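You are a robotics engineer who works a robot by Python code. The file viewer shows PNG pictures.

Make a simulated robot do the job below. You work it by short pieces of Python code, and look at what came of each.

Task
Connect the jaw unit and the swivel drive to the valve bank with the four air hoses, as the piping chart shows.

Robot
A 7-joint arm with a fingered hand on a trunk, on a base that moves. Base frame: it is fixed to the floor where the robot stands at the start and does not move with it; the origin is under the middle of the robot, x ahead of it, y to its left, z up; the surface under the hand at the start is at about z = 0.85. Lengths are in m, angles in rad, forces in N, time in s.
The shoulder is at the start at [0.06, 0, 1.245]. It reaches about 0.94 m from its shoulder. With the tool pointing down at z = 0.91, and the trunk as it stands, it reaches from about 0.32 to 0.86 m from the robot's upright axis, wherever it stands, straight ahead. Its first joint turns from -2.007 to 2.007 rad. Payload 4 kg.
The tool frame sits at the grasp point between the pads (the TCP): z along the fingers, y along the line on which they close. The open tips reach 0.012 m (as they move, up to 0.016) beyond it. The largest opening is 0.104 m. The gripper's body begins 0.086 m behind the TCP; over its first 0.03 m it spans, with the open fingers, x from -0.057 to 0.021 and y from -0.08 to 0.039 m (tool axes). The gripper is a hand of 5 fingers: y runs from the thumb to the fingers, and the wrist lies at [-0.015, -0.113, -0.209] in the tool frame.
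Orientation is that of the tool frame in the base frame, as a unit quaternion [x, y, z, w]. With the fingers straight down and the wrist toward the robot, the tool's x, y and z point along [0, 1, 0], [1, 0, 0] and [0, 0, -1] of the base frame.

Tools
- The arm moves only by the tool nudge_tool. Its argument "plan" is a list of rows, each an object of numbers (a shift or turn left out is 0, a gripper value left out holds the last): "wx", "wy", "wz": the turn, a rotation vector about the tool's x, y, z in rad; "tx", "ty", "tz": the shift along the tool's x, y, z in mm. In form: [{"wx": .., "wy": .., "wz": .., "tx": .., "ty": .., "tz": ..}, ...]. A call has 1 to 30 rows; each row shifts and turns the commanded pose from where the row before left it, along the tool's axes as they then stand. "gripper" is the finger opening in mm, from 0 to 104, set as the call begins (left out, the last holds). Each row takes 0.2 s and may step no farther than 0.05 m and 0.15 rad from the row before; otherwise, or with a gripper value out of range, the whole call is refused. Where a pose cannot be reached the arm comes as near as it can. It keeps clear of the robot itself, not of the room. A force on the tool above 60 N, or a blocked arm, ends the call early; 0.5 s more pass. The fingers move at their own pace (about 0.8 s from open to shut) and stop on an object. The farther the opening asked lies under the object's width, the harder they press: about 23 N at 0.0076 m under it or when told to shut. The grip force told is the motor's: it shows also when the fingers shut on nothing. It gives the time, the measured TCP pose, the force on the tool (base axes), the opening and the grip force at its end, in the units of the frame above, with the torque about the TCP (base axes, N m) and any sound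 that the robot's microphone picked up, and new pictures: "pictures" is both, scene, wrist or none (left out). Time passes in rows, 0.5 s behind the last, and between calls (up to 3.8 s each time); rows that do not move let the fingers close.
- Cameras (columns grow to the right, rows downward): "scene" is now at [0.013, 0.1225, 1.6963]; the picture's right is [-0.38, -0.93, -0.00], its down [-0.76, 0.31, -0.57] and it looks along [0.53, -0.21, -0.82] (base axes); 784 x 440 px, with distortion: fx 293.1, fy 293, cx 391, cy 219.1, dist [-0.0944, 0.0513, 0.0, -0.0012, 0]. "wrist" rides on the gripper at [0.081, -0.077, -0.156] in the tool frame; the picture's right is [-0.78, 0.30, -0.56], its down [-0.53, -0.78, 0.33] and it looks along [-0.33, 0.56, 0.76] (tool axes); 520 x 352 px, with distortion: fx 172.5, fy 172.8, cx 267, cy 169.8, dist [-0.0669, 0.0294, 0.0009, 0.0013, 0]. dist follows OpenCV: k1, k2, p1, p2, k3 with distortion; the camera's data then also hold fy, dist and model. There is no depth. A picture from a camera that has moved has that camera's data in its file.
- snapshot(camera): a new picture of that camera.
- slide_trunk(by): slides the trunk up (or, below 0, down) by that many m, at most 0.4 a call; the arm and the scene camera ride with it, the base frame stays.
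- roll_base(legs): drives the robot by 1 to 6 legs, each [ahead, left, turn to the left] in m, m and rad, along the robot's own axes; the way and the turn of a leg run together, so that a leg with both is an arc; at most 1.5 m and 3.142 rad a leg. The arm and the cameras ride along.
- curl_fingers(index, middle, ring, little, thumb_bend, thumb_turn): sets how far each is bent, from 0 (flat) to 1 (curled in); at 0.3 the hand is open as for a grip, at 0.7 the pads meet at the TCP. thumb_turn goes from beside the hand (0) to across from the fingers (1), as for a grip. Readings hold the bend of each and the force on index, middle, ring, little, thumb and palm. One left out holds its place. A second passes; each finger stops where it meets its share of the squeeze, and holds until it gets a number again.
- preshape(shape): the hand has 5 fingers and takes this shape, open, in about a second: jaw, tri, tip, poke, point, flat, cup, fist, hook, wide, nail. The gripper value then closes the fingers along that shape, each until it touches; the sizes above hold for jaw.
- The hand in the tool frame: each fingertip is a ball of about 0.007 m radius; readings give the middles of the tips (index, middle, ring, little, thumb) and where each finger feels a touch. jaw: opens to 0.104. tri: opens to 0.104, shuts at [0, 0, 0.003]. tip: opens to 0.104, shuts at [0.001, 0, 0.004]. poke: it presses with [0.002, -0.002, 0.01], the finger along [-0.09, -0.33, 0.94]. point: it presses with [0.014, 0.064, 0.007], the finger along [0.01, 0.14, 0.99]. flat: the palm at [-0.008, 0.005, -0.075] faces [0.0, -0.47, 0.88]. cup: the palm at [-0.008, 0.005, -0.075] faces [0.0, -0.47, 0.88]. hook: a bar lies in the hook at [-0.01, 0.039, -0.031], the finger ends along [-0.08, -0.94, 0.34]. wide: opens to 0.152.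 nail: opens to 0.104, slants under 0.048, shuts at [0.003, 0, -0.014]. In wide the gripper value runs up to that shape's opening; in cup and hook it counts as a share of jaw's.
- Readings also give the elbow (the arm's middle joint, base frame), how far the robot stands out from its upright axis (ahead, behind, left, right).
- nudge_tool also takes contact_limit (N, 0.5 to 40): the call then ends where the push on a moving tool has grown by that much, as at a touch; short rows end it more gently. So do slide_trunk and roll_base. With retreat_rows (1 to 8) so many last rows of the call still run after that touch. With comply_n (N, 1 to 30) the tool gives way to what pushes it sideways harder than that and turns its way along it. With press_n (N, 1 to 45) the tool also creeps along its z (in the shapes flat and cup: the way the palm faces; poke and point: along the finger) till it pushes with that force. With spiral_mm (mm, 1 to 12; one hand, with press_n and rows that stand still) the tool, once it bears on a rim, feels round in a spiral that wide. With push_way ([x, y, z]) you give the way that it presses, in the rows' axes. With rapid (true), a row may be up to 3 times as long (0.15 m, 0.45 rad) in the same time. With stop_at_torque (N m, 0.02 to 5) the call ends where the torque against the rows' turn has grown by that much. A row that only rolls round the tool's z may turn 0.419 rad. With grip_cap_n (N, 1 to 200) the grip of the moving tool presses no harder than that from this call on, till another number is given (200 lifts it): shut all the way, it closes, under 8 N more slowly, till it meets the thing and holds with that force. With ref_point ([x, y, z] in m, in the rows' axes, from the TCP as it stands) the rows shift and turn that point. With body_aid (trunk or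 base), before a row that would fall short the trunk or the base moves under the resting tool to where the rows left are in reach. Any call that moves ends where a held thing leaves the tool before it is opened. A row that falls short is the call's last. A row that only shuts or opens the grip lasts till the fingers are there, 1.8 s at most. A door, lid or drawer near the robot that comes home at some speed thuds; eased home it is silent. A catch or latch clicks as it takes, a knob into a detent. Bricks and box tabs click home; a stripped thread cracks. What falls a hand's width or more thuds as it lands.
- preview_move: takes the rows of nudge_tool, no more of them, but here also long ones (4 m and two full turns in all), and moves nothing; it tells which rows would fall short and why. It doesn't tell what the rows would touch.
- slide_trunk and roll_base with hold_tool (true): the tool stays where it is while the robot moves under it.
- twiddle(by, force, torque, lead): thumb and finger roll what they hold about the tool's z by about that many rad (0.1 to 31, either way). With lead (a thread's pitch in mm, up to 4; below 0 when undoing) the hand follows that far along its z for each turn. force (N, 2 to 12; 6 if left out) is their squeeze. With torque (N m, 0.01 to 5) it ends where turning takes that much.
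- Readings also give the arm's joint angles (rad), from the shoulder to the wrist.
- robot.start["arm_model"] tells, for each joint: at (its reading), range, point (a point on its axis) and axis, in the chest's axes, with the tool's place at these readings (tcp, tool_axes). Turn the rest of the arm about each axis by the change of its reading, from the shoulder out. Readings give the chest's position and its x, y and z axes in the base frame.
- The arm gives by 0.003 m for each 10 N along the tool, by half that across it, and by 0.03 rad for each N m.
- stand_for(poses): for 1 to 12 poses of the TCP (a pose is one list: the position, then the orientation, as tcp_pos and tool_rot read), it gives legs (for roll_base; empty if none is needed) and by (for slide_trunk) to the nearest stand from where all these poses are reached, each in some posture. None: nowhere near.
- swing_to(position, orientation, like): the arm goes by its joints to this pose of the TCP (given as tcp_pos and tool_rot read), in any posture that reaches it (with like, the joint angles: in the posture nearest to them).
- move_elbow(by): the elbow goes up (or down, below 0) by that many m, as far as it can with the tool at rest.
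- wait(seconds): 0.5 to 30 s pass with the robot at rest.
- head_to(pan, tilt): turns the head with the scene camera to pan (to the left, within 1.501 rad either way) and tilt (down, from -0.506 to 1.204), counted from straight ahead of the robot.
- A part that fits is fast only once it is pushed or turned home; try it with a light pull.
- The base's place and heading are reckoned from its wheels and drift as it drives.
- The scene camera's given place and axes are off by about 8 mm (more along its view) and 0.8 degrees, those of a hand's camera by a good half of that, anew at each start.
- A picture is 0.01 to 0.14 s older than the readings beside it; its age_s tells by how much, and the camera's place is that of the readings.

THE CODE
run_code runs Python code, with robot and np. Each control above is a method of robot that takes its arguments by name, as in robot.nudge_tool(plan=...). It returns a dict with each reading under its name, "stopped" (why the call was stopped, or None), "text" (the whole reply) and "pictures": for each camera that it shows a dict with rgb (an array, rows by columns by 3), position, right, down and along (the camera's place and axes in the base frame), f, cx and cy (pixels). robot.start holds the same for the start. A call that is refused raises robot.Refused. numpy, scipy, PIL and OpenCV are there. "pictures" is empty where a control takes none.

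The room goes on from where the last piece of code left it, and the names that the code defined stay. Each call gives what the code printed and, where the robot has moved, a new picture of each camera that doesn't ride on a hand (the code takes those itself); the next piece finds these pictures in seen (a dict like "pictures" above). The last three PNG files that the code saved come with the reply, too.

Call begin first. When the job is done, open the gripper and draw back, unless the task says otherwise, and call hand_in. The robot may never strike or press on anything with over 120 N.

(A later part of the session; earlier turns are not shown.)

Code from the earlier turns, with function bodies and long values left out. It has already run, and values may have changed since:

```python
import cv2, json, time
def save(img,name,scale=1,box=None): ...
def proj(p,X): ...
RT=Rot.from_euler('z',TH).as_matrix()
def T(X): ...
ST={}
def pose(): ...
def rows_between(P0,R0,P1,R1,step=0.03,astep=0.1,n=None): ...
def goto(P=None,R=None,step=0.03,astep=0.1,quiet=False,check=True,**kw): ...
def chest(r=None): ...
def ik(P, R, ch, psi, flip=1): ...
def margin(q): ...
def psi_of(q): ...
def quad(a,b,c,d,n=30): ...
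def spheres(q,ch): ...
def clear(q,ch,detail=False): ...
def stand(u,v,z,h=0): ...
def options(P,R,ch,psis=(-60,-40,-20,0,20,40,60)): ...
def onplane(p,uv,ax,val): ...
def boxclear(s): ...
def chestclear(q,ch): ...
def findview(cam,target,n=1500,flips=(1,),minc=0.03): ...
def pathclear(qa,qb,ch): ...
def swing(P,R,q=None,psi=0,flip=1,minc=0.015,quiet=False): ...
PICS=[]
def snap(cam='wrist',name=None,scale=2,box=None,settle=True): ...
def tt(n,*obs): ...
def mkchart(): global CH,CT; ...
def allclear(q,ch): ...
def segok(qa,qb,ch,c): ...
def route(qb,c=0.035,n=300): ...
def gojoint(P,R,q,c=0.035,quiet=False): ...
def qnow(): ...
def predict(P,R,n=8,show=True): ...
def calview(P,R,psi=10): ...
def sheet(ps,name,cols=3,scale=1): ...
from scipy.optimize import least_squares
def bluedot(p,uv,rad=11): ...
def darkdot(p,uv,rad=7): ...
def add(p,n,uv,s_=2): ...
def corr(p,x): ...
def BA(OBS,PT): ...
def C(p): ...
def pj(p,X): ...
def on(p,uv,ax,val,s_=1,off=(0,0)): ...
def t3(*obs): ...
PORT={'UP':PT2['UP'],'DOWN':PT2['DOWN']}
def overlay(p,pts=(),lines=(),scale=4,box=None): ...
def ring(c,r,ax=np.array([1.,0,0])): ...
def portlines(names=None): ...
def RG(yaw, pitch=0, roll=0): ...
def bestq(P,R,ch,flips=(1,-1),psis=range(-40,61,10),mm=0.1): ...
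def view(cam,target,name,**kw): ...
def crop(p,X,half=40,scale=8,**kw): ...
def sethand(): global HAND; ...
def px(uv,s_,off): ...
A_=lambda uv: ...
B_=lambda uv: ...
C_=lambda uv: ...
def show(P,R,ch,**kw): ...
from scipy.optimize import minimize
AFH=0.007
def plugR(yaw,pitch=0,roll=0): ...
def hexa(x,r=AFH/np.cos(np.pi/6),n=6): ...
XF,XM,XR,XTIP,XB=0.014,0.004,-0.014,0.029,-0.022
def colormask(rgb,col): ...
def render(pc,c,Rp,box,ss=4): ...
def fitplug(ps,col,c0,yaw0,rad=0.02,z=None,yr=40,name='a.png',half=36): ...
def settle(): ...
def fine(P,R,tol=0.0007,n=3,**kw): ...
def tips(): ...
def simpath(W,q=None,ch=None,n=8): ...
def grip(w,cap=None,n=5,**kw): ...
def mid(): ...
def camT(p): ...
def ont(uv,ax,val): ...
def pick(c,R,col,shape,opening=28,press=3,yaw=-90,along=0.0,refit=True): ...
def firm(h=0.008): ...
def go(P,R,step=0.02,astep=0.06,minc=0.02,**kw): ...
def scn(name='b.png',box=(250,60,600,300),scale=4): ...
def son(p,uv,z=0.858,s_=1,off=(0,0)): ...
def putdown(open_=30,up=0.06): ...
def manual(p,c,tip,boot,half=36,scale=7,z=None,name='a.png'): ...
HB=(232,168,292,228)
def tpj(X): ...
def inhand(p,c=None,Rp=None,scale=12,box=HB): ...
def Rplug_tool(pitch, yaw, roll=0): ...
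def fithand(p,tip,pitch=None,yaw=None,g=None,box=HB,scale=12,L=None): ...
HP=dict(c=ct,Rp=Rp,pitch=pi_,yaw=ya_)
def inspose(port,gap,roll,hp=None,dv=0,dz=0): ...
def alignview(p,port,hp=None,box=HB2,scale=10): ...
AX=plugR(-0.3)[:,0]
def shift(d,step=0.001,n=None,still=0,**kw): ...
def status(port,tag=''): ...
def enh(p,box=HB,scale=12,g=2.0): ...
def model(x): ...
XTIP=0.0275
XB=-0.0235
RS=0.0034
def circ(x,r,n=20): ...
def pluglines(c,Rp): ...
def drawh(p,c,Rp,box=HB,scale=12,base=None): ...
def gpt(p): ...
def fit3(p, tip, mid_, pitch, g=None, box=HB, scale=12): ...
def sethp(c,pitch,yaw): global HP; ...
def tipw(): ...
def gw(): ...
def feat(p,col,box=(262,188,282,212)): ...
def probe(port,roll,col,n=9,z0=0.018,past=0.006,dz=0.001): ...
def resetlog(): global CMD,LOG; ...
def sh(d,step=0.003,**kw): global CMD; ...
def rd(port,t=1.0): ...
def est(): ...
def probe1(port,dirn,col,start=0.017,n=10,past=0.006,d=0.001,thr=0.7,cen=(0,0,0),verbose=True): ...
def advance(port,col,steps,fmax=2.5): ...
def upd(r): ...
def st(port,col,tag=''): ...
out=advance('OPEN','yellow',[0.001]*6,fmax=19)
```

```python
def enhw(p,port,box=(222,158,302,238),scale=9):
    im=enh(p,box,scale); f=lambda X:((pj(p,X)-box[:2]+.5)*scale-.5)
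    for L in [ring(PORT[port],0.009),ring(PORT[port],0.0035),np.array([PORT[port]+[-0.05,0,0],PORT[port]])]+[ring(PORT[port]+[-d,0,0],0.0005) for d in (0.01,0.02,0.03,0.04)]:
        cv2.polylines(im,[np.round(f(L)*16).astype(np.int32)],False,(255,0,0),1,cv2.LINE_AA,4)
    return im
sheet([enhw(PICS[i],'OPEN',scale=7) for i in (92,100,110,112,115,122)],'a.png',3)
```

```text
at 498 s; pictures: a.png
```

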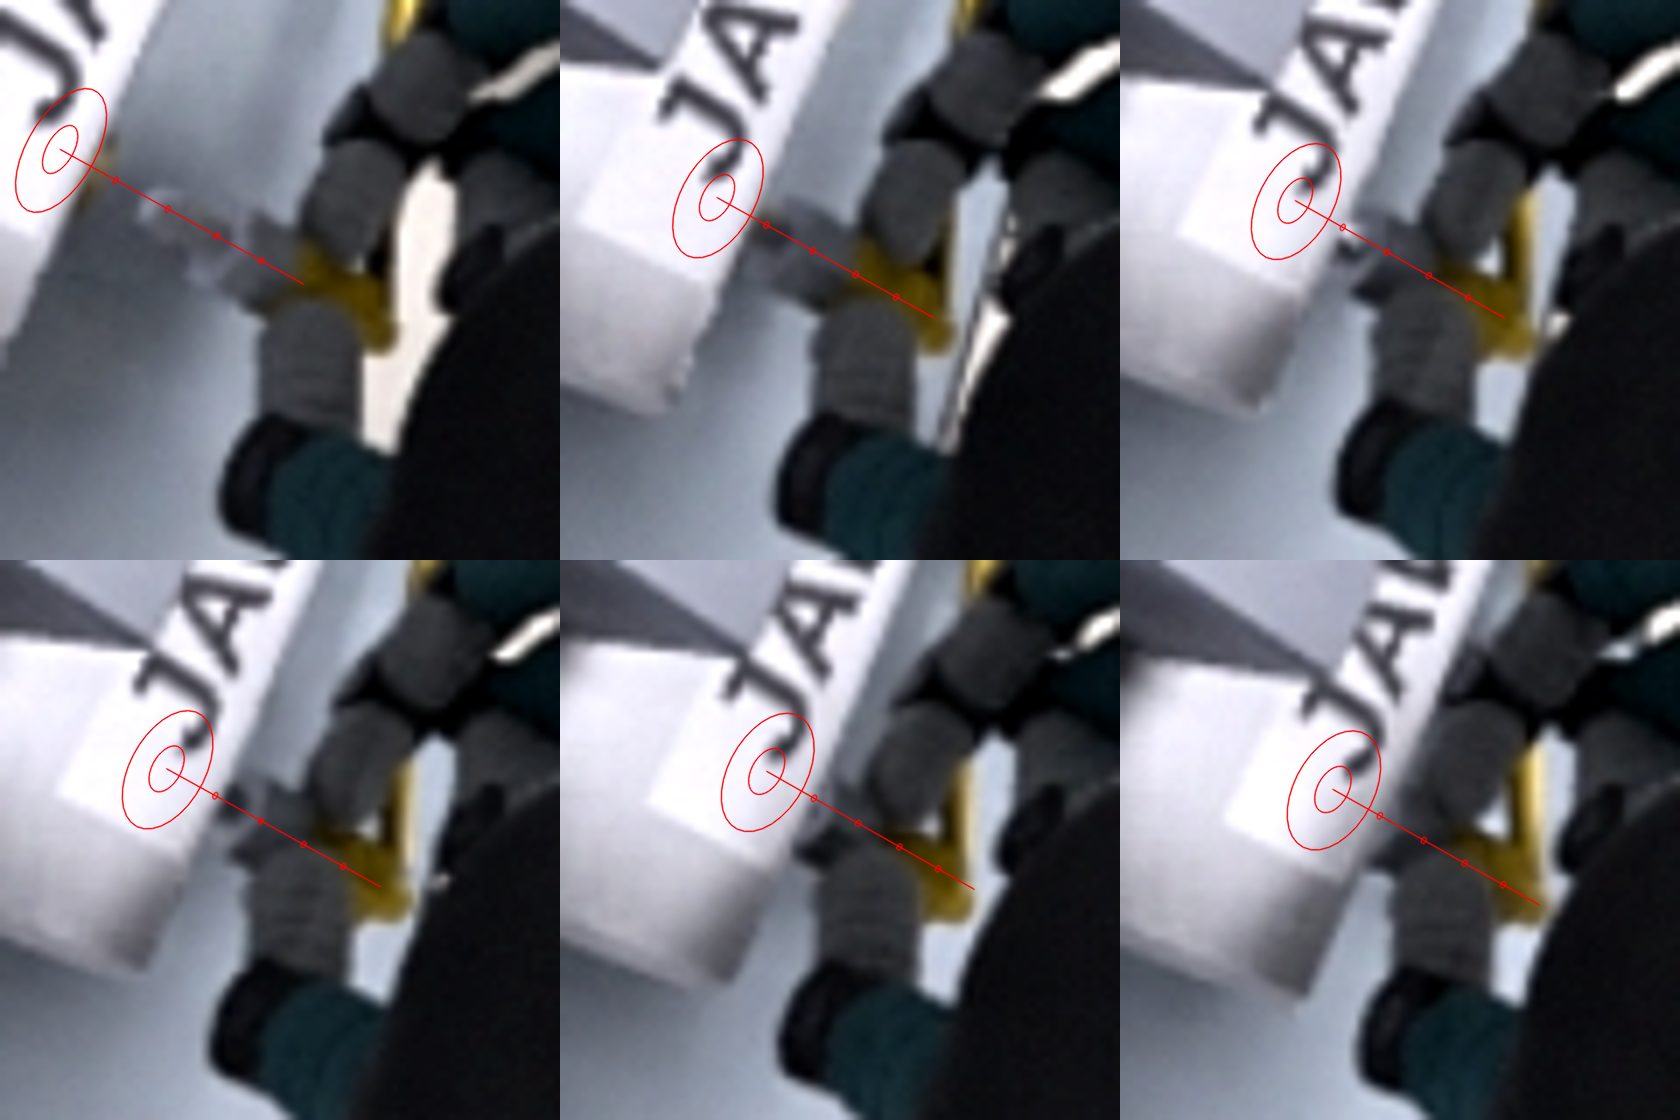

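```python
shift([0,0,0.02],step=0.008)
upd(robot.preshape(shape='tip')); grip(30); sethand()
def touchpt(i=0):
    r=ST['r']; t=r.get('touch'); 
    if not t or not t[i]: return None
    P,R=pose(); return P+R@np.array(t[i])
def ftouch(X,dirn,R,back=0.008,push=0.0015,off=0.008):
    # bring the index tip's surface to X, coming from the side dirn
    dirn=np.array(dirn,float); f=np.array(ST['r']['fingertips'][0]); P=np.array(X)+dirn*(off+back)-R@f
    go(P,R,step=0.008,astep=0.05,contact_limit=4); settle()
    r=shift(-dirn*(back+0.008),step=0.001,contact_limit=2); out=[]
    for k in range(4):
        shift(-dirn*0.0006); settle(); P_,R_=pose(); t=touchpt()
        c_=P_+R_@np.array(ST['r']['fingertips'][0]); F=T(ST['r']['mean force'])
        print('   touch',None if t is None else ((t-X)*1000).round(1),'tipc',((c_-X)*1000).round(1),'F',F.round(1)); 
        if t is not None: out.append(t-X)
        if F@dirn>4: break
    shift(dirn*0.01,step=0.003); return np.mean(out,0) if out else None
Rt=RG(0,6,5)
print('top',ftouch(PORT['OPEN']+[0.003,0,0.009],(0,0,1),Rt,back=0.01))
shift([-0.022,0,0],step=0.004)
print('face',ftouch(PORT['OPEN']+[0,0,0.005],(-1,0,0),Rt))
```

```text
P [0.7865 0.2849 0.919 ] err 0.0017 0.005 q [-0.63  1.52  0.46  1.04  2.32 -1.28 -0.31] psi 29 clr 0.080 F [-1.   0.5 -0.2] g 0.1 0.0293  []
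   touch [4.6 1.3 1. ] tipc [1.8 2.8 8.4] F [-0.3  1.1  2. ]
   touch [ 3.6  1.6 -0.2] tipc [1.8 1.9 9.4] F [0.1 1.4 3.2]
   touch [3.9 1.3 0.7] tipc [2.4 2.4 8.7] F [0.5 1.9 4.6]
top [0.004  0.0014 0.0005]
P [0.7674 0.2847 0.8971] err 0.0005 0.003 q [-0.64  1.56  0.46  1.05  2.3  -1.25 -0.26] psi 30 clr 0.062 F [-0.1  0.3  0.6] g 0.1 0.0295  []
   touch [-0.1 -2.4  3.1] tipc [-5.7  1.4 -0.4] F [-2.2 -0.5 -0.4]
   touch [-1.4  0.9  3. ] tipc [-6.7  3.1  0.2] F [-3.4 -0.5 -0.1]
   touch [-1.3  0.6  3.4] tipc [-7.   3.1  0.1] F [-4.1 -1.  -0.3]
face [-0.0009 -0.0003  0.0031]
at 525 s; pictures: scene
```

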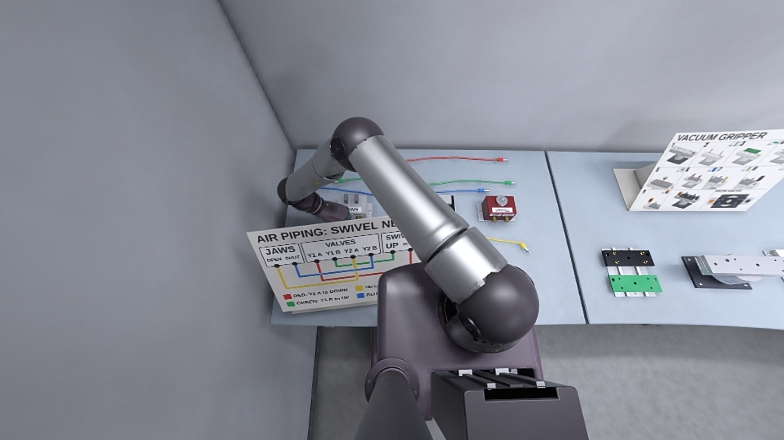

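```python
P0,R0=pose(); go(P0+[-0.005,0,0.10],R0,step=0.012); go(np.array([0.82,0.2,1.05]),RG(0,10,5))
ps=scn('b.png',(440,190,600,290),8)
X=son(seen['scene'],(1098,748),0.858,4,(250,60)); print(X)
Ph=np.array([0.685,-0.365,0.93]); Rh=RG(-120,0)
print(show(Ph,Rh,chest()))
```

```text
P [0.7642 0.2838 0.9964] err 0.0024 0.000 q [-0.59  1.34  0.52  1.25  2.32 -1.32 -0.23] psi 31 clr 0.083 F [-0.2  0.5  0.2] g 0.1 0.0307  []
P [0.8192 0.2012 1.0516] err 0.0022 0.004 q [-0.37  1.22  0.52  1.35  2.31 -1.35 -0.44] psi 29 clr 0.124 F [-0.6  1.1  0.6] g 0.0 0.0307  []
[ 0.6956 -0.3667  0.858 ]
 c0.250 psi-10 [ 0.7  1.4 -0.2  1.3  0.   1.1  2.9] (3, 23) box0.070| c0.267 psi20 [ 1.   1.5  0.3  1.3  2.6 -1.2  0.1] (1, 23) box0.070|
at 529 s; pictures: scene, b.png
```

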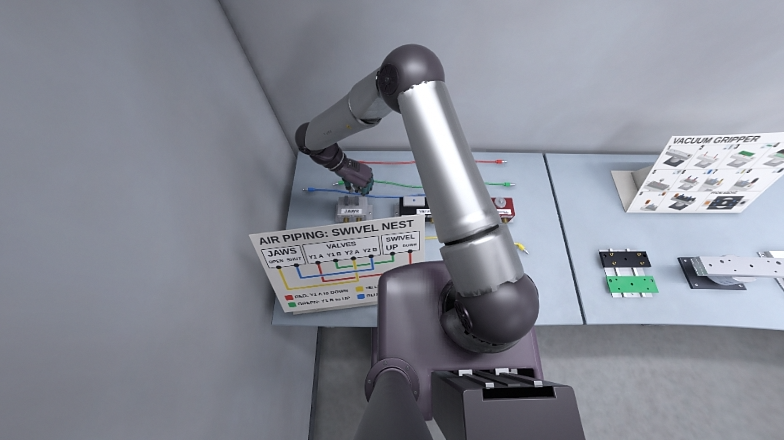

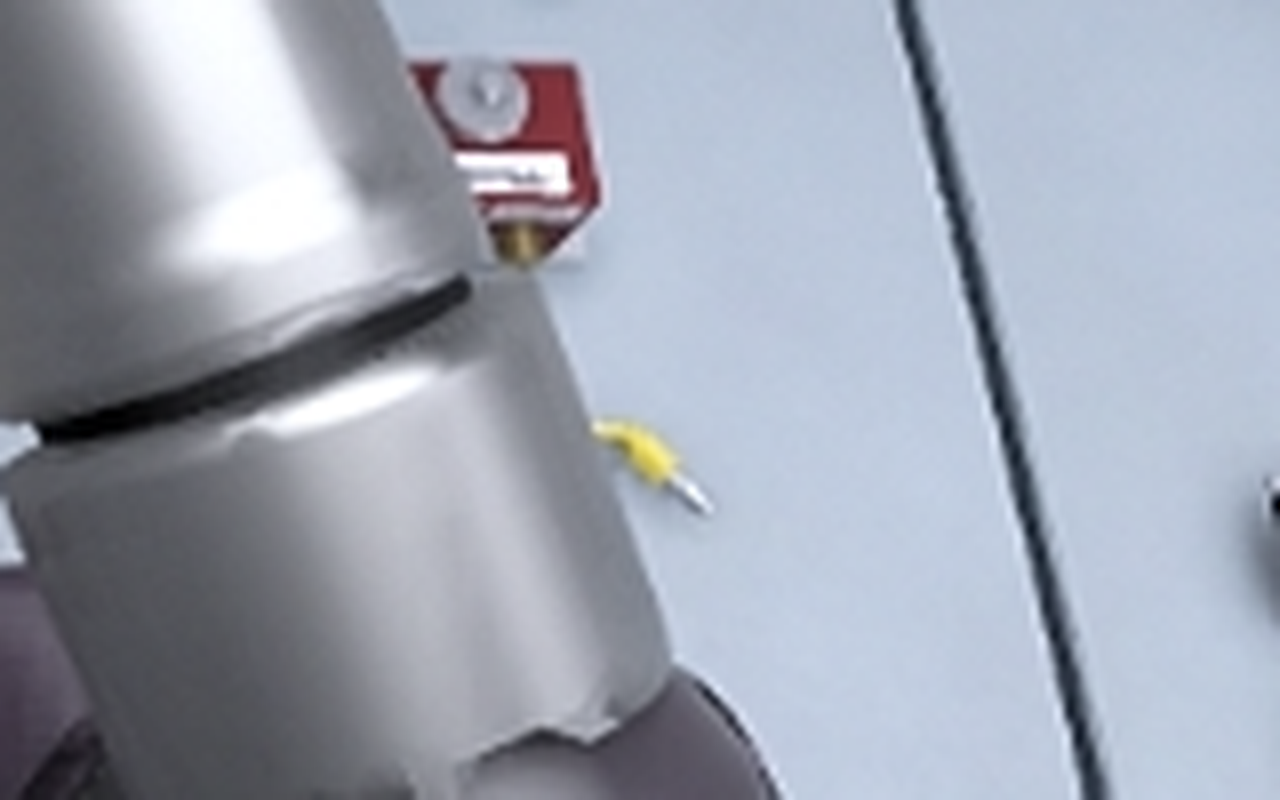

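```python
a_=son(ps,(705,508),0.858,8,(440,190)); b_=son(ps,(625,432),0.858,8,(440,190)); print(a_,b_,np.degrees(np.arctan2(*(a_-b_)[1::-1])))
c=(a_+b_)/2; Rh=RG(-135,0); Ph=c+[0,0,0.05]
q=ik(Ph,Rh,chest(),np.radians(35),-1); print(q); gojoint(Ph,Rh,q,c=0.05)
ZT=0.8508
p=snap(); c,y=fitplug([p],'yellow',c,-135,0.016)
```

```text
[ 0.6763 -0.3825  0.858 ] [ 0.7116 -0.3519  0.858 ] -139.11703759835032
[ 1.1609  1.5876  0.5295  1.1238  2.4726 -1.2721  0.2887]
swing to [ 1.16  1.59  0.53  1.12  2.47 -1.27  0.29] clear chart/wall, table, chest [0.173 0.045 0.06 ]
t 534.0 P [ 0.6942 -0.3666  0.9082] x [-0.71 -0.71 -0.  ] z [-0.  0. -1.] F [ 0.4 -0.1 -0.1] w 0.0307 g 0.1 stop None
   q [1.157, 1.592, 0.529, 1.129, 2.471, -1.265, 0.3] elbow [ 0.577 -0.368  1.396] ff [0.1, 0.1, 0.0, 0.0, 0.0, 0.0] {}
yellow fit [ 0.6973 -0.3616  0.8578] yaw -119.9 cost -103
at 535 s; pictures: scene, a.png
```

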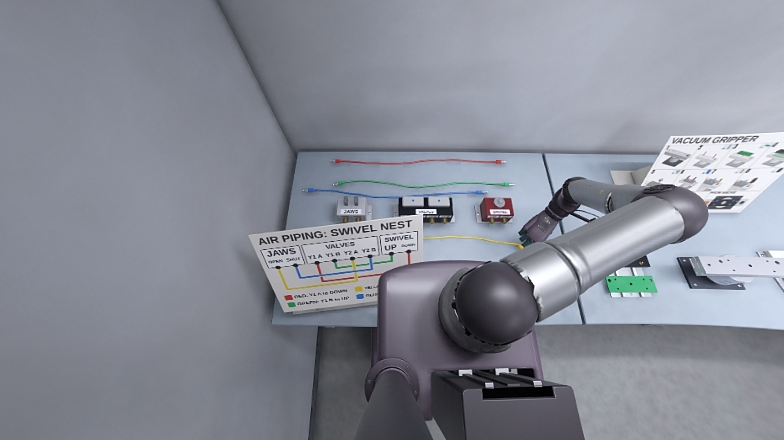

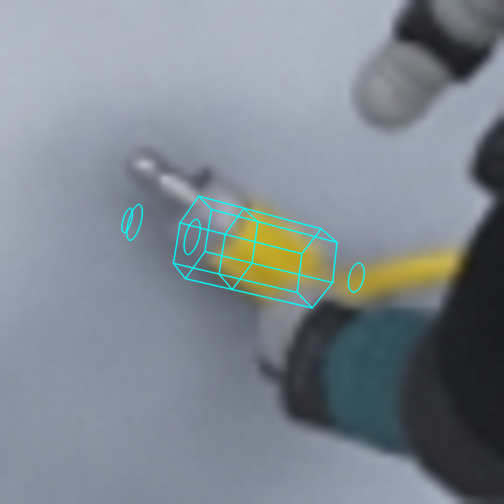

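```python
def rparts(pc,c,Rp,box,parts,ss=4):
    im=np.zeros(((box[3]-box[1])*ss,(box[2]-box[0])*ss),np.uint8)
    for part in parts:
        uv=(proj(pc,(c+part@Rp.T)@RT.T)-box[:2]+.5)*ss-.5
        cv2.fillConvexPoly(im,cv2.convexHull(np.round(uv*16).astype(np.int32)),255,cv2.LINE_8,4)
    return cv2.resize(im,None,fx=1/ss,fy=1/ss,interpolation=cv2.INTER_AREA).astype(float)/255
PCOL=[np.vstack([hexa(XM),hexa(XR+0.001)]),np.vstack([hexa(XR,0.0047,10),hexa(XB+0.002,0.003,10)])]
PST=[np.vstack([hexa(XM),hexa(XF)]),np.vstack([hexa(XF,RS,10),hexa(XTIP,RS,10)])]
def fitplug(ps,col,c0,yaw0,rad=0.012,z=None,yr=40,name='a.png',half=36):
    z=ZT+AFH if z is None else z; c0=np.array([c0[0],c0[1],z]); D=[]
    for p in ps:
        x,y=np.round(pj(p,c0)[0]).astype(int); box=(max(0,x-half-10),max(0,y-half-10),min(520,x+half+10),min(352,y+half+10))
        cm=colormask(p['rgb'],col); gr=cv2.cvtColor(p['rgb'],cv2.COLOR_RGB2GRAY).astype(float)
        hp=np.abs(cv2.GaussianBlur(gr,(0,0),0.6)-cv2.GaussianBlur(gr,(0,0),1.8))/(cv2.GaussianBlur(gr,(0,0),4)+10)
        tx=np.clip(cv2.GaussianBlur(hp,(0,0),0.9)/0.05,0,1)*(1-cm)
        sl=(slice(box[1],box[3]),slice(box[0],box[2])); D.append((C(p),box,cm[sl],tx[sl]))
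    def cost(x,ss=4):
        c=np.array([x[0],x[1],z]);Rp=plugR(x[2]);e=0
        for pc,box,m,tx in D:
            s_=rparts(pc,c,Rp,box,PST,ss); r=cv2.GaussianBlur(rparts(pc,c,Rp,box,PCOL,ss)*(1-s_),(0,0),0.7)
            st_=rparts(pc,c,Rp,box,PST[1:],ss)
            e+=(r*r-2*r*m).sum()-1.0*(st_*tx).sum()+(s_*m).sum()
        return e
    cand=[(cost((c0[0]+a,c0[1]+b,yaw0+y),1),(c0[0]+a,c0[1]+b,yaw0+y)) for a in np.arange(-rad,rad+1e-6,0.003) for b in np.arange(-rad,rad+1e-6,0.003) for y in np.arange(-yr,yr+1,10)]
    x=np.array(min(cand)[1]); sc=np.array([0.001,0.001,3])
    s=minimize(lambda y:cost(x+y*sc),np.zeros(3),method='Nelder-Mead',options=dict(initial_simplex=np.vstack([np.zeros(3),1.5*np.eye(3)]),xatol=0.05,fatol=0.05))
    x=x+s.x*sc;c=np.array([x[0],x[1],z])
    if name: sheet([crop(p,c,half,7,lines=pluglines(c,plugR(x[2])))[0] for p in ps],name,len(ps))
    print(col,'fit',c,'yaw %.1f'%x[2],'cost %.0f'%s.fun); return c,x[2]
c,y=fitplug([p],'yellow',c,-135,0.009,name='b.png')
def pick2(c,yaw,shape,pitch=0,roll=0,opening=30,press=4,along=0.0,cap=200,lift=0.008,xoff=None):
    R=RG(yaw,pitch,roll)
    if ST['r']['shape']!=shape: upd(robot.preshape(shape=shape))
    grip(opening); sethand(); f=np.array(ST['r']['fingertips']); m=(f[0]+f[4])/2
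    if shape in('tri','jaw'): m[0]=f[4][0]
    Pg=c+plugR(yaw)@[along,0,0]-R@m
    goto(Pg+[0,0,0.014],R,step=0.012,astep=0.06,quiet=True); settle(); goto(Pg+[0,0,0.012],R,quiet=True)
    r=upd(robot.nudge_tool(plan=rows_between(*pose(),Pg+[0,0,-0.006],R,0.002),contact_limit=3))
    upd(robot.nudge_tool(plan=[{}]*3,press_n=press)); print('down',ST['r']['fingertips'][:2],ST['r']['fingertips'][4],ST['r'].get('touch'))
    r=grip(0,cap=cap,n=6,press_n=press); print('shut',r['gripper_width'],r['grasp_force'],r['finger forces'],r.get('touch'))
    pa=snap(settle=False)
    shift([0,0,lift],step=0.004); upd(robot.wait(seconds=1.5)); r=ST['r']; print('lift',r['gripper_width'],r['grasp_force'],r['finger forces'],r.get('touch'),r['fingertips'][:2],r['fingertips'][4])
    pb=snap(settle=False); return pa,pb
pa,pb=pick2(c,y,'tri',along=-0.001)
sheet([enh(p,(215,165,295,245),8) for p in (pa,pb)],'a.png',2)
```

```text
yellow fit [ 0.693  -0.3641  0.8578] yaw -137.1 cost -149
down [[0.0099, 0.0217, 0.0039], [-0.0094, 0.0217, 0.004]] [0.0004, -0.0225, 0.0026] [None, [-0.0138, 0.0199, 0.0123], None, None, [0.0038, -0.0267, 0.0115]]
shut 0.0077 5.0 [5.5, 6.1, 0.1, 0.1, 12.6, 0.1] [[0.0077, 0.0065, 0.0061], [-0.0091, 0.0061, 0.0058], None, None, [0.0006, -0.0094, 0.0054]]
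lift 0.0081 4.9 [2.2, 2.5, 0.0, 0.0, 4.3, 0.1] [[0.009, 0.0065, 0.0068], [-0.0084, 0.0053, 0.0062], None, None, [0.0008, -0.0104, 0.0053]] [[0.0092, 0.0111, 0.0045], [-0.008, 0.0112, 0.0038]] [-0.0002, -0.015, 0.0027]
at 548 s; pictures: scene, b.png, a.png
```

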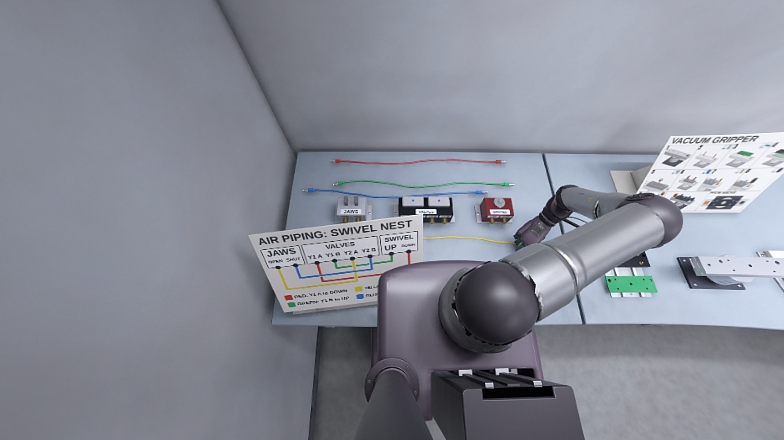

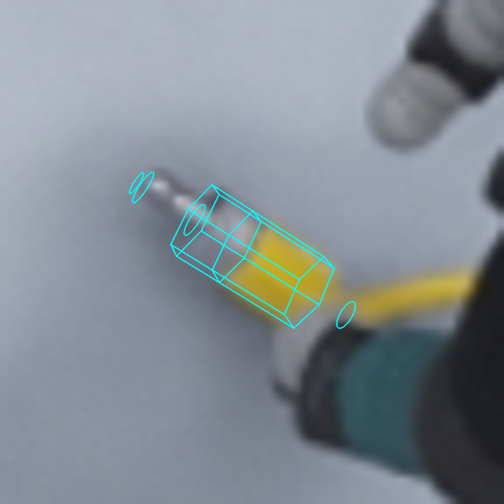

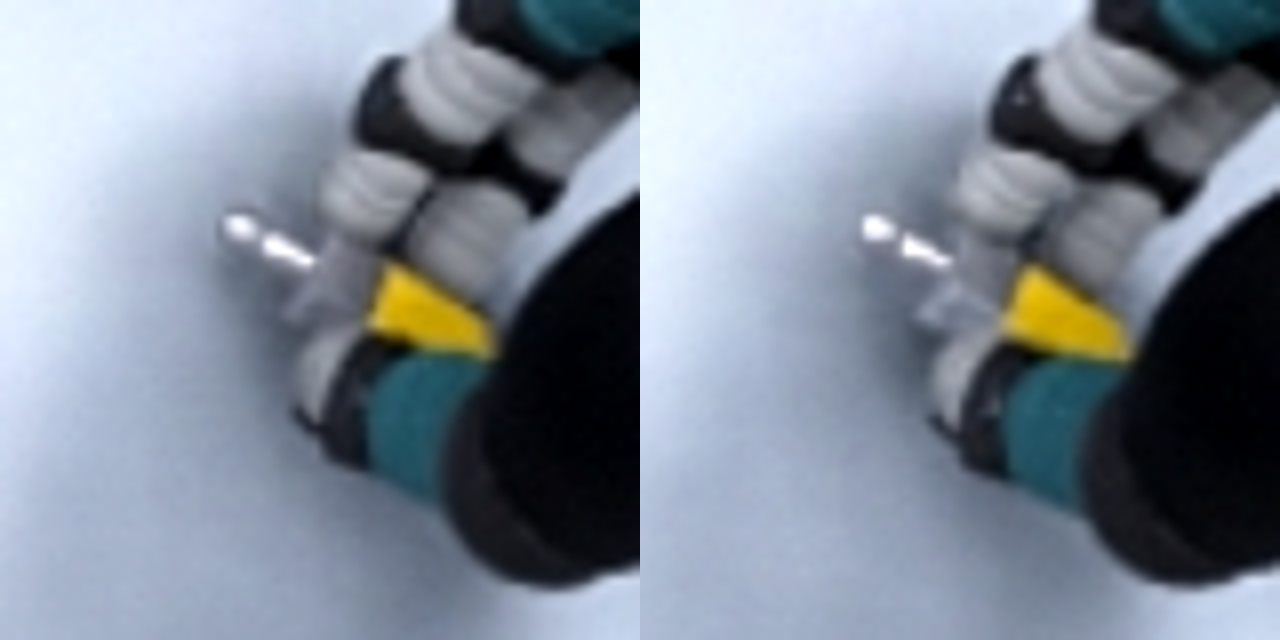

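```python
HAND0=np.array([[0.081,-0.077,-0.156,0.032],[0.04,-0.075,-0.155,0.02],[-0.015,-0.071,-0.153,0.042],[-0.015,-0.045,-0.12,0.035],[-0.035,-0.005,-0.09,0.026],[0.0,-0.005,-0.09,0.026],[-0.04,0.012,-0.06,0.022],[0,0.02,-0.06,0.022]])
sethand()
for st_ in [chest(),stand(0.43,0.0,1.405),stand(0.45,0.05,1.405)]:
    print('stand',st_[0])
    for n in ['OPEN','SHUT','Y1A','Y1B','Y2A','Y2B']:
        line=n+': '
        for ro in (-10,0,10,20,30):
            b=bestq(PORT[n]+[-0.036,0,0.005],RG(0,0,ro),st_,flips=(-1,))[0]
            line+=' r%d %s |'%(ro,'none' if b is None else '%.3f(%d,%d)'%(b[1],b[2],clear(b[3],st_,True)[1]))
        print(line)
```

```text
stand [ 0.3767 -0.0518  1.4017]
OPEN:  r-10 0.024(50,16) | r0 0.038(60,17) | r10 0.043(60,18) | r20 0.042(60,19) | r30 0.039(60,20) |
SHUT:  r-10 0.034(50,16) | r0 0.041(60,17) | r10 0.042(60,19) | r20 0.039(60,19) | r30 0.034(50,20) |
Y1A:  r-10 0.028(20,28) | r0 0.029(40,19) | r10 0.023(40,20) | r20 0.017(20,21) | r30 0.017(60,21) |
Y1B:  r-10 0.026(20,26) | r0 0.025(30,19) | r10 0.017(20,20) | r20 0.019(60,21) | r30 0.029(30,23) |
Y2A:  r-10 0.027(30,19) | r0 0.021(60,19) | r10 0.025(60,21) | r20 0.031(30,23) | r30 0.053(10,23) |
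Y2B:  r-10 0.032(60,19) | r0 0.034(60,21) | r10 0.037(30,23) | r20 0.056(10,23) | r30 0.088(0,21) |
stand [0.43  0.    1.405]
OPEN:  r-10 0.052(40,18) | r0 0.066(60,19) | r10 0.062(60,20) | r20 0.057(60,21) | r30 0.051(60,21) |
SHUT:  r-10 0.067(60,23) | r0 0.064(60,19) | r10 0.058(60,20) | r20 0.051(60,21) | r30 0.045(60,21) |
Y1A:  r-10 0.028(0,28) | r0 0.030(0,26) | r10 0.031(10,26) | r20 0.027(20,21) | r30 0.021(0,21) |
Y1B:  r-10 0.026(0,26) | r0 0.034(10,26) | r10 0.030(20,21) | r20 0.022(0,21) | r30 0.029(10,23) |
Y2A:  r-10 0.029(0,23) | r0 0.034(10,20) | r10 0.027(60,21) | r20 0.031(10,23) | r30 0.053(0,23) |
Y2B:  r-10 0.039(0,23) | r0 0.036(50,21) | r10 0.037(10,23) | r20 0.056(0,23) | r30 0.088(0,23) |
stand [0.45  0.05  1.405]
OPEN:  r-10 0.052(20,18) | r0 0.071(50,26) | r10 0.068(60,21) | r20 0.060(60,23) | r30 0.054(50,23) |
SHUT:  r-10 0.067(30,23) | r0 0.072(60,20) | r10 0.063(60,21) | r20 0.054(50,21) | r30 0.048(50,23) |
Y1A:  r-10 0.028(0,28) | r0 0.030(0,26) | r10 0.031(0,26) | r20 0.031(0,21) | r30 0.026(-20,21) |
Y1B:  r-10 0.026(0,26) | r0 0.034(0,26) | r10 0.034(0,21) | r20 0.027(-20,21) | r30 0.029(0,23) |
Y2A:  r-10 0.029(0,23) | r0 0.038(0,23) | r10 0.030(-20,21) | r20 0.031(0,23) | r30 0.053(0,23) |
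Y2B:  r-10 0.039(0,23) | r0 0.036(-20,20) | r10 0.037(0,23) | r20 0.056(0,23) | r30 0.088(0,23) |
at 548 s; pictures: none, as the robot has not moved
```

```python
r=ST['r']; t=np.array([r['touch'][0],r['touch'][1],r['touch'][4]]); g=((t[0]+t[1])/2+t[2])/2; print(g)
ims=[]
def fit3(p,tip,pitch,g,box=HB,scale=12):
    uv=px(tip,scale,box[:2])
    def mk(x): Rp=Rplug_tool(pitch,x[0]); return g+Rp[:,0]*x[1],Rp
    s=least_squares(lambda x:(lambda c,Rp:tpj(c+Rp[:,0]*XTIP)[0]-uv)(*mk(x)),[0,0.002],x_scale=[1,0.001])
    c,Rp=mk(s.x); print('pitch %.1f yaw %.1f ahead %.4f'%(pitch,s.x[0],s.x[1]),'tip',c+Rp[:,0]*XTIP); return c,s.x[0]
c_,ya=fit3(pb,(228,222),0,g,(215,165,295,245),8); sethp(c_,0,ya)
HB=(225,175,285,235)
save(drawh(pb,c_,HP['Rp'],HB),'c.png')
Pi,Ri=inspose('Y2A',0.012,25)
W=[((0.68,-0.35,0.92),RG(-120,0,0)),((0.63,-0.28,0.93),RG(-70,0,10)),((0.65,-0.15,0.93),RG(-20,0,25)),((0.70,-0.07,0.92),Ri),(Pi,Ri)]
simpath(W)
```

```text
[ 0.0005 -0.0022  0.0059]
pitch 0.0 yaw -0.4 ahead -0.0036 tip [ 0.0245 -0.0024  0.0059]
[ 0.68 -0.35  0.92] clear 0.271 chest 0.043 margin 0.41 |q6|min 1.22 [ 1.12  1.52  0.51  1.28  2.35 -1.22  0.22] psi 34 (1, 23)
[ 0.63 -0.28  0.93] clear 0.215 chest 0.077 margin 0.57 |q6|min 0.76 [ 0.98  1.32  0.33  1.91  1.71 -0.76  0.26] psi 23 (23, 23)
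[ 0.65 -0.15  0.93] clear 0.106 chest 0.061 margin 0.46 |q6|min 0.66 [ 0.81  1.36  0.32  2.19  0.87 -0.69  0.41] psi 27 (23, 24)
[ 0.7  -0.07  0.92] clear 0.032 chest 0.067 margin 0.47 |q6|min 0.70 [ 0.52  1.4   0.4   2.1   1.   -0.71  0.23] psi 32 (23, 24)
[ 0.7436 -0.0464  0.8909] clear 0.031 chest 0.113 margin 0.58 |q6|min 0.68 [ 0.42  1.46  0.42  1.92  1.16 -0.68  0.12] psi 34 (23, 24)
at 548 s; pictures: c.png
```

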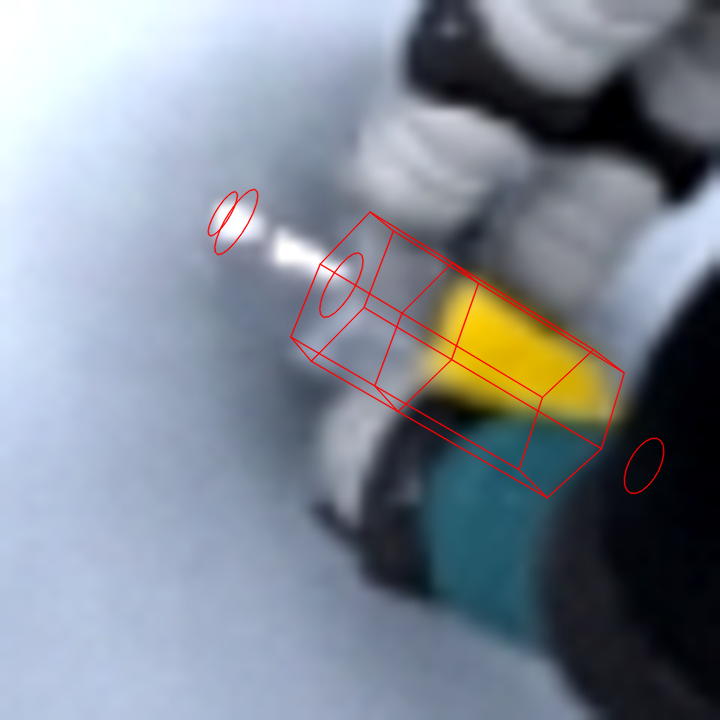

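```python
P0,R0=pose(); cw=P0+R0@HP['c']; cw[2]=ZT+AFH; ax=R0@HP['Rp'][:,0]; yw=np.degrees(np.arctan2(ax[1],ax[0])); print(cw,yw)
shift([0,0,-0.007],step=0.002); grip(30); shift([0,0,0.025],step=0.008); p=snap()
c,y=fitplug([p],'yellow',cw,yw,0.006,yr=20,name='b.png')
```

```text
[ 0.6971 -0.3629  0.8578] -136.5619167213826
yellow fit [ 0.6938 -0.3637  0.8578] yaw -135.7 cost -179
at 552 s; pictures: scene, b.png
```

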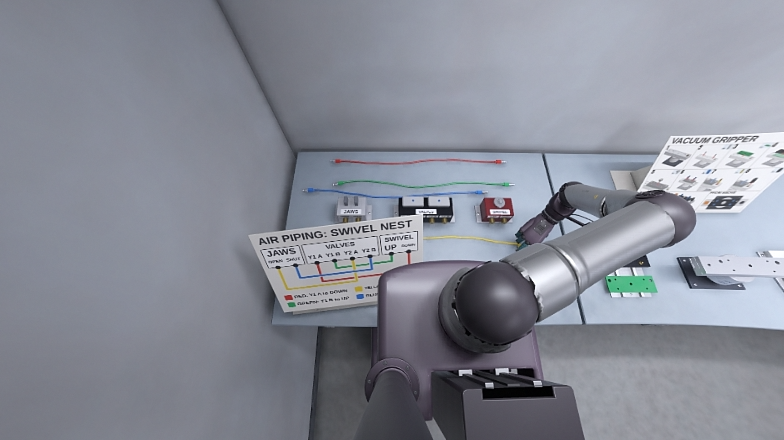

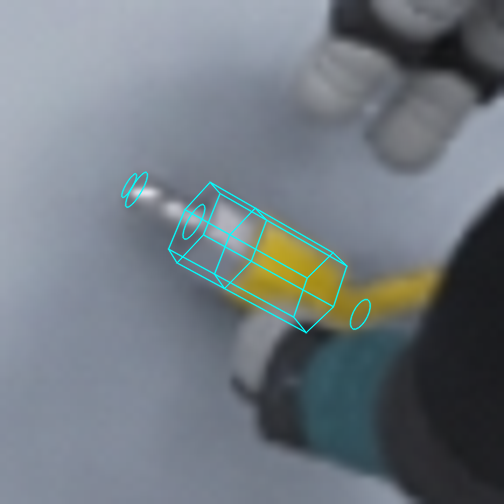

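```python
pa,pb=pick2(np.array([0.693,-0.3641,0.8578]),-136.5,'tri',along=-0.0075)
sheet([enh(p,HB,11) for p in (pa,pb)],'a.png',2)
```

```text
down [[0.0091, 0.0222, 0.0046], [-0.0089, 0.0224, 0.0043]] [0.0004, -0.0235, 0.0029] [[0.0119, 0.0228, 0.0119], [-0.0132, 0.0203, 0.0119], None, None, [0.0042, -0.0274, 0.0117]]
shut 0.0074 5.3 [6.0, 6.3, 0.1, 0.0, 13.7, 0.0] [[0.0096, 0.0063, 0.0066], [-0.0096, 0.0056, 0.0057], None, None, [0.0003, -0.0102, 0.0069]]
lift 0.0083 4.6 [2.2, 2.4, 0.1, 0.0, 4.5, 0.1] [[0.0091, 0.0057, 0.0074], [-0.0087, 0.0066, 0.0068], None, None, [-0.0002, -0.0098, 0.0064]] [[0.0087, 0.0111, 0.0042], [-0.0091, 0.01, 0.0041]] [0.0002, -0.0146, 0.0032]
at 563 s; pictures: scene, a.png
```

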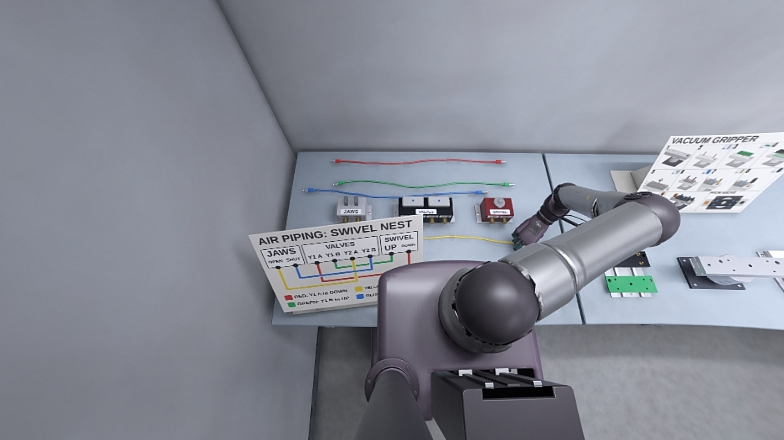

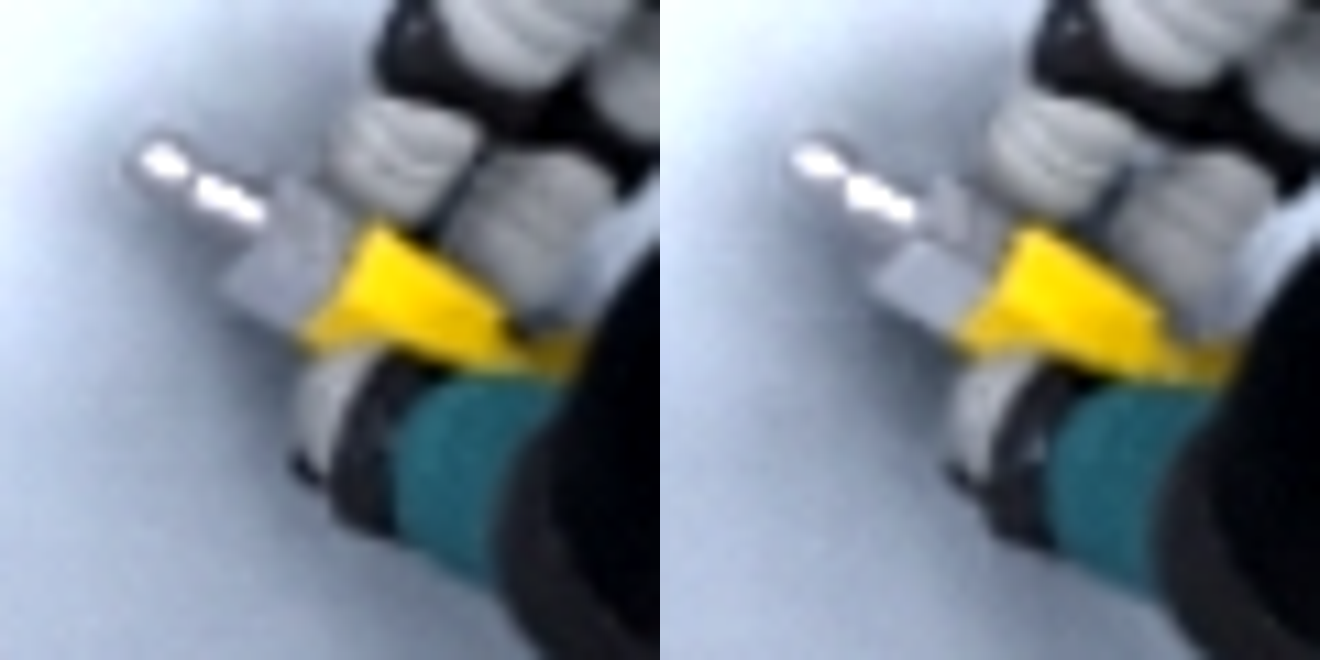

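```python
def gtri(p=None):
    t=(p['r'] if p else ST['r'])['touch']; return ((np.array(t[0])+t[1])/2+t[4])/2
g=(gtri(pa)+gtri(pb))/2; g[2]=0.0063
c_,ya=fit3(pb,(140,157),0,g,HB,11); sethp(c_,0,ya)
Pi,Ri=inspose('Y2A',0.012,25)
W=[((0.68,-0.35,0.92),RG(-120,0,0)),((0.63,-0.28,0.93),RG(-70,0,10)),((0.65,-0.15,0.93),RG(-20,0,25)),((0.71,-0.08,0.92),Ri),(Pi+[0,0,0.018],Ri)]
for P_,R_ in W: go(np.array(P_),R_,step=0.01,astep=0.05)
h=snap('wrist','b.png'); print(ST['r']['touch'],ST['r']['finger forces'])
sheet([drawh(pb,c_,HP['Rp'],HB,11),drawh(h,c_,HP['Rp'],HB,11)],'a.png',2)
```

```text
pitch 0.0 yaw -0.5 ahead 0.0044 tip [ 0.032  -0.0023  0.0063]
P [ 0.6797 -0.352   0.9193] err 0.0021 0.004 q [ 1.13  1.52  0.52  1.29  2.34 -1.22  0.22] psi 34 clr 0.274 F [ 0.5  0.1 -0.4] g 4.9 0.0083  []
P [ 0.6285 -0.28    0.93  ] err 0.0015 0.006 q [ 0.99  1.33  0.34  1.92  1.68 -0.78  0.28] psi 24 clr 0.212 F [0.  0.2 0.2] g 5.1 0.0077  []
P [ 0.6501 -0.1495  0.9306] err 0.0008 0.009 q [ 0.81  1.36  0.34  2.19  0.9  -0.7   0.39] psi 28 clr 0.102 F [ 0.7  0.3 -0.5] g 4.8 0.0062  []
P [ 0.7112 -0.08    0.9185] err 0.0019 0.007 q [ 0.55  1.39  0.41  2.08  1.02 -0.7   0.18] psi 32 clr 0.042 F [-0.  -0.2 -0.3] g 4.7 0.006  []
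P [ 0.7373 -0.0466  0.9093] err 0.0013 0.004 q [ 0.45  1.42  0.45  1.99  1.16 -0.71  0.12] psi 35 clr 0.031 F [-0.5 -0.1 -0.2] g 4.9 0.006  []
[[0.0094, 0.0065, 0.0071], [-0.0082, 0.0039, 0.0075], None, None, [-0.0001, -0.0094, 0.0073]] [2.4, 1.8, 0.1, 0.1, 4.8, 0.1]
at 578 s; pictures: scene, b.png, a.png
```

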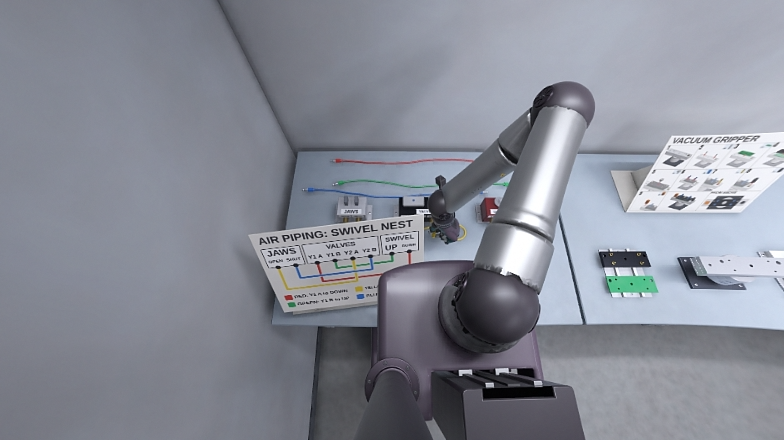

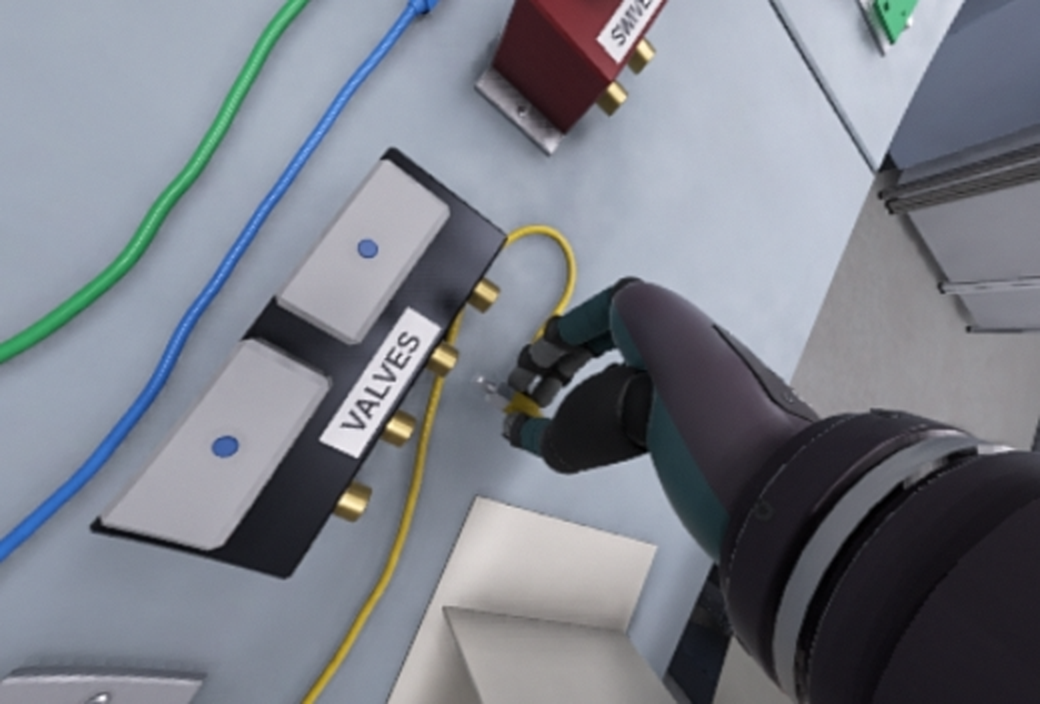

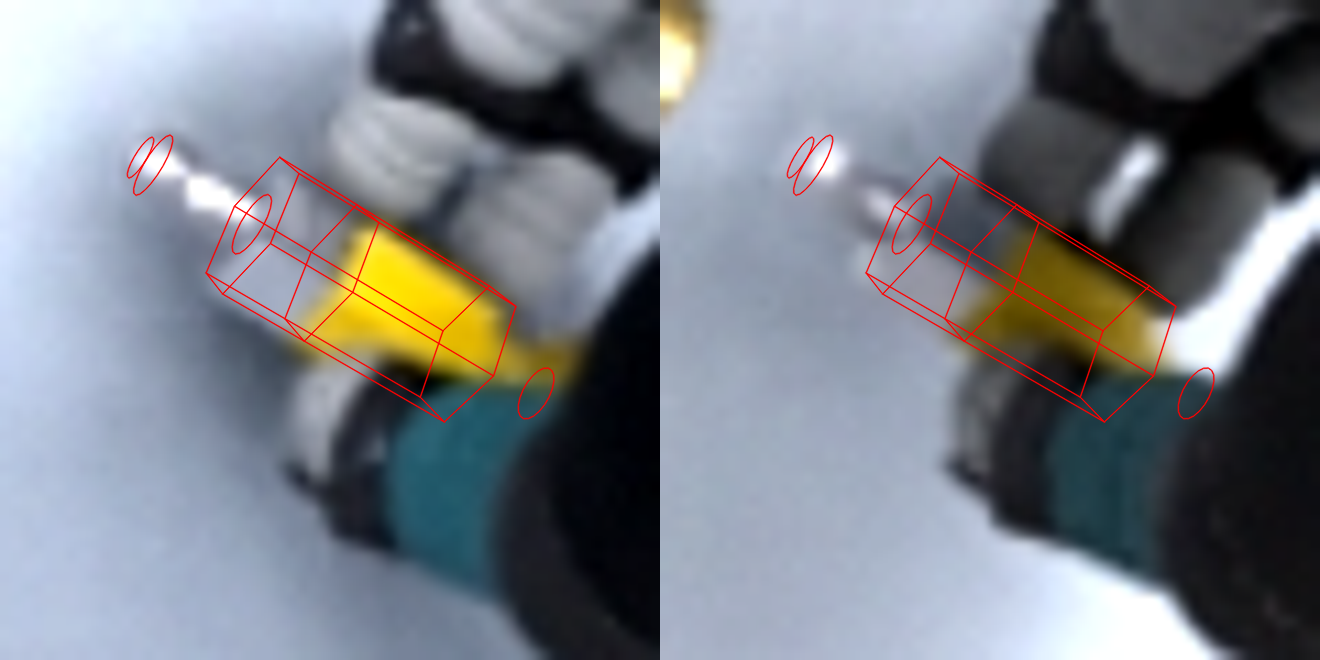

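```python
W=[((0.68,-0.12,0.92),RG(-10,0,25)),((0.60,-0.25,0.90),RG(-60,0,10)),((0.555,-0.315,0.885),RG(-85,0,0)),((0.67,-0.25,0.90),RG(-45,0,12)),((0.725,-0.13,0.91),RG(-5,0,25)),(Pi+[0,0,0.018],Ri)]
simpath(W)
for P_,R_ in W: go(np.array(P_),R_,step=0.01,astep=0.05)
h=snap('wrist','b.png'); print(ST['r']['touch'],ST['r']['finger forces'])
save(drawh(h,c_,HP['Rp'],HB,11),'a.png')
```

```text
[ 0.68 -0.12  0.92] clear 0.032 chest 0.088 margin 0.52 |q6|min 0.69 [ 0.69  1.38  0.35  2.13  0.93 -0.69  0.29] psi 29 (23, 24)
[ 0.6  -0.25  0.9 ] clear 0.085 chest 0.077 margin 0.52 |q6|min 0.70 [ 0.91  1.41  0.25  1.99  1.41 -0.72  0.45] psi 21 (23, 24)
[ 0.555 -0.315  0.885] clear 0.180 chest 0.079 margin 0.69 |q6|min 0.73 [ 1.09  1.48  0.26  1.74  1.84 -0.86  0.23] psi 20 (30, 23)
[ 0.67 -0.25  0.9 ] clear 0.171 chest 0.080 margin 0.76 |q6|min 0.74 [ 0.82  1.4   0.3   1.9   1.43 -0.74  0.23] psi 23 (23, 24)
[ 0.725 -0.13   0.91 ] clear 0.096 chest 0.099 margin 0.65 |q6|min 0.63 [ 0.66  1.37  0.37  2.    1.07 -0.63  0.06] psi 28 (23, 24)
[ 0.7361 -0.0463  0.9094] clear 0.031 chest 0.112 margin 0.65 |q6|min 0.64 [ 0.49  1.43  0.47  1.99  1.15 -0.74  0.1 ] psi 37 (23, 24)
P [ 0.679  -0.1188  0.9204] err 0.0016 0.001 q [ 0.69  1.38  0.36  2.14  0.93 -0.7   0.29] psi 30 clr 0.075 F [ 0.5 -0.5 -1.2] g 5.3 0.006  []
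P [ 0.601  -0.251   0.8994] err 0.0016 0.006 q [ 0.92  1.42  0.26  1.98  1.41 -0.72  0.44] psi 21 clr 0.173 F [-0.3  0.1 -0.2] g 4.9 0.0059  []
P [ 0.5539 -0.3152  0.8847] err 0.0011 0.005 q [ 1.09  1.48  0.26  1.74  1.84 -0.86  0.23] psi 20 clr 0.259 F [ 0.4 -0.5  0.3] g 5.0 0.0059  []
P [ 0.6694 -0.2494  0.8993] err 0.0011 0.008 q [ 0.81  1.4   0.3   1.9   1.42 -0.74  0.25] psi 23 clr 0.168 F [ 1.1 -0.3 -0.8] g 4.9 0.0059  []
P [ 0.7263 -0.132   0.911 ] err 0.0026 0.005 q [ 0.66  1.38  0.38  2.    1.06 -0.64  0.06] psi 29 clr 0.096 F [ 0.7 -0.5  0.1] g 4.9 0.0057  []
P [ 0.7345 -0.0445  0.9106] err 0.0027 0.004 q [ 0.48  1.45  0.48  1.98  1.14 -0.75  0.12] psi 38 clr 0.028 F [-0.9  0.1 -0.2] g 4.8 0.0056  []
[[0.0083, 0.0064, 0.007], [-0.0094, 0.0053, 0.0072], None, None, [0.0003, -0.0084, 0.0065]] [2.1, 1.5, 0.1, 0.0, 4.2, 0.1]
at 597 s; pictures: scene, b.png, a.png
```

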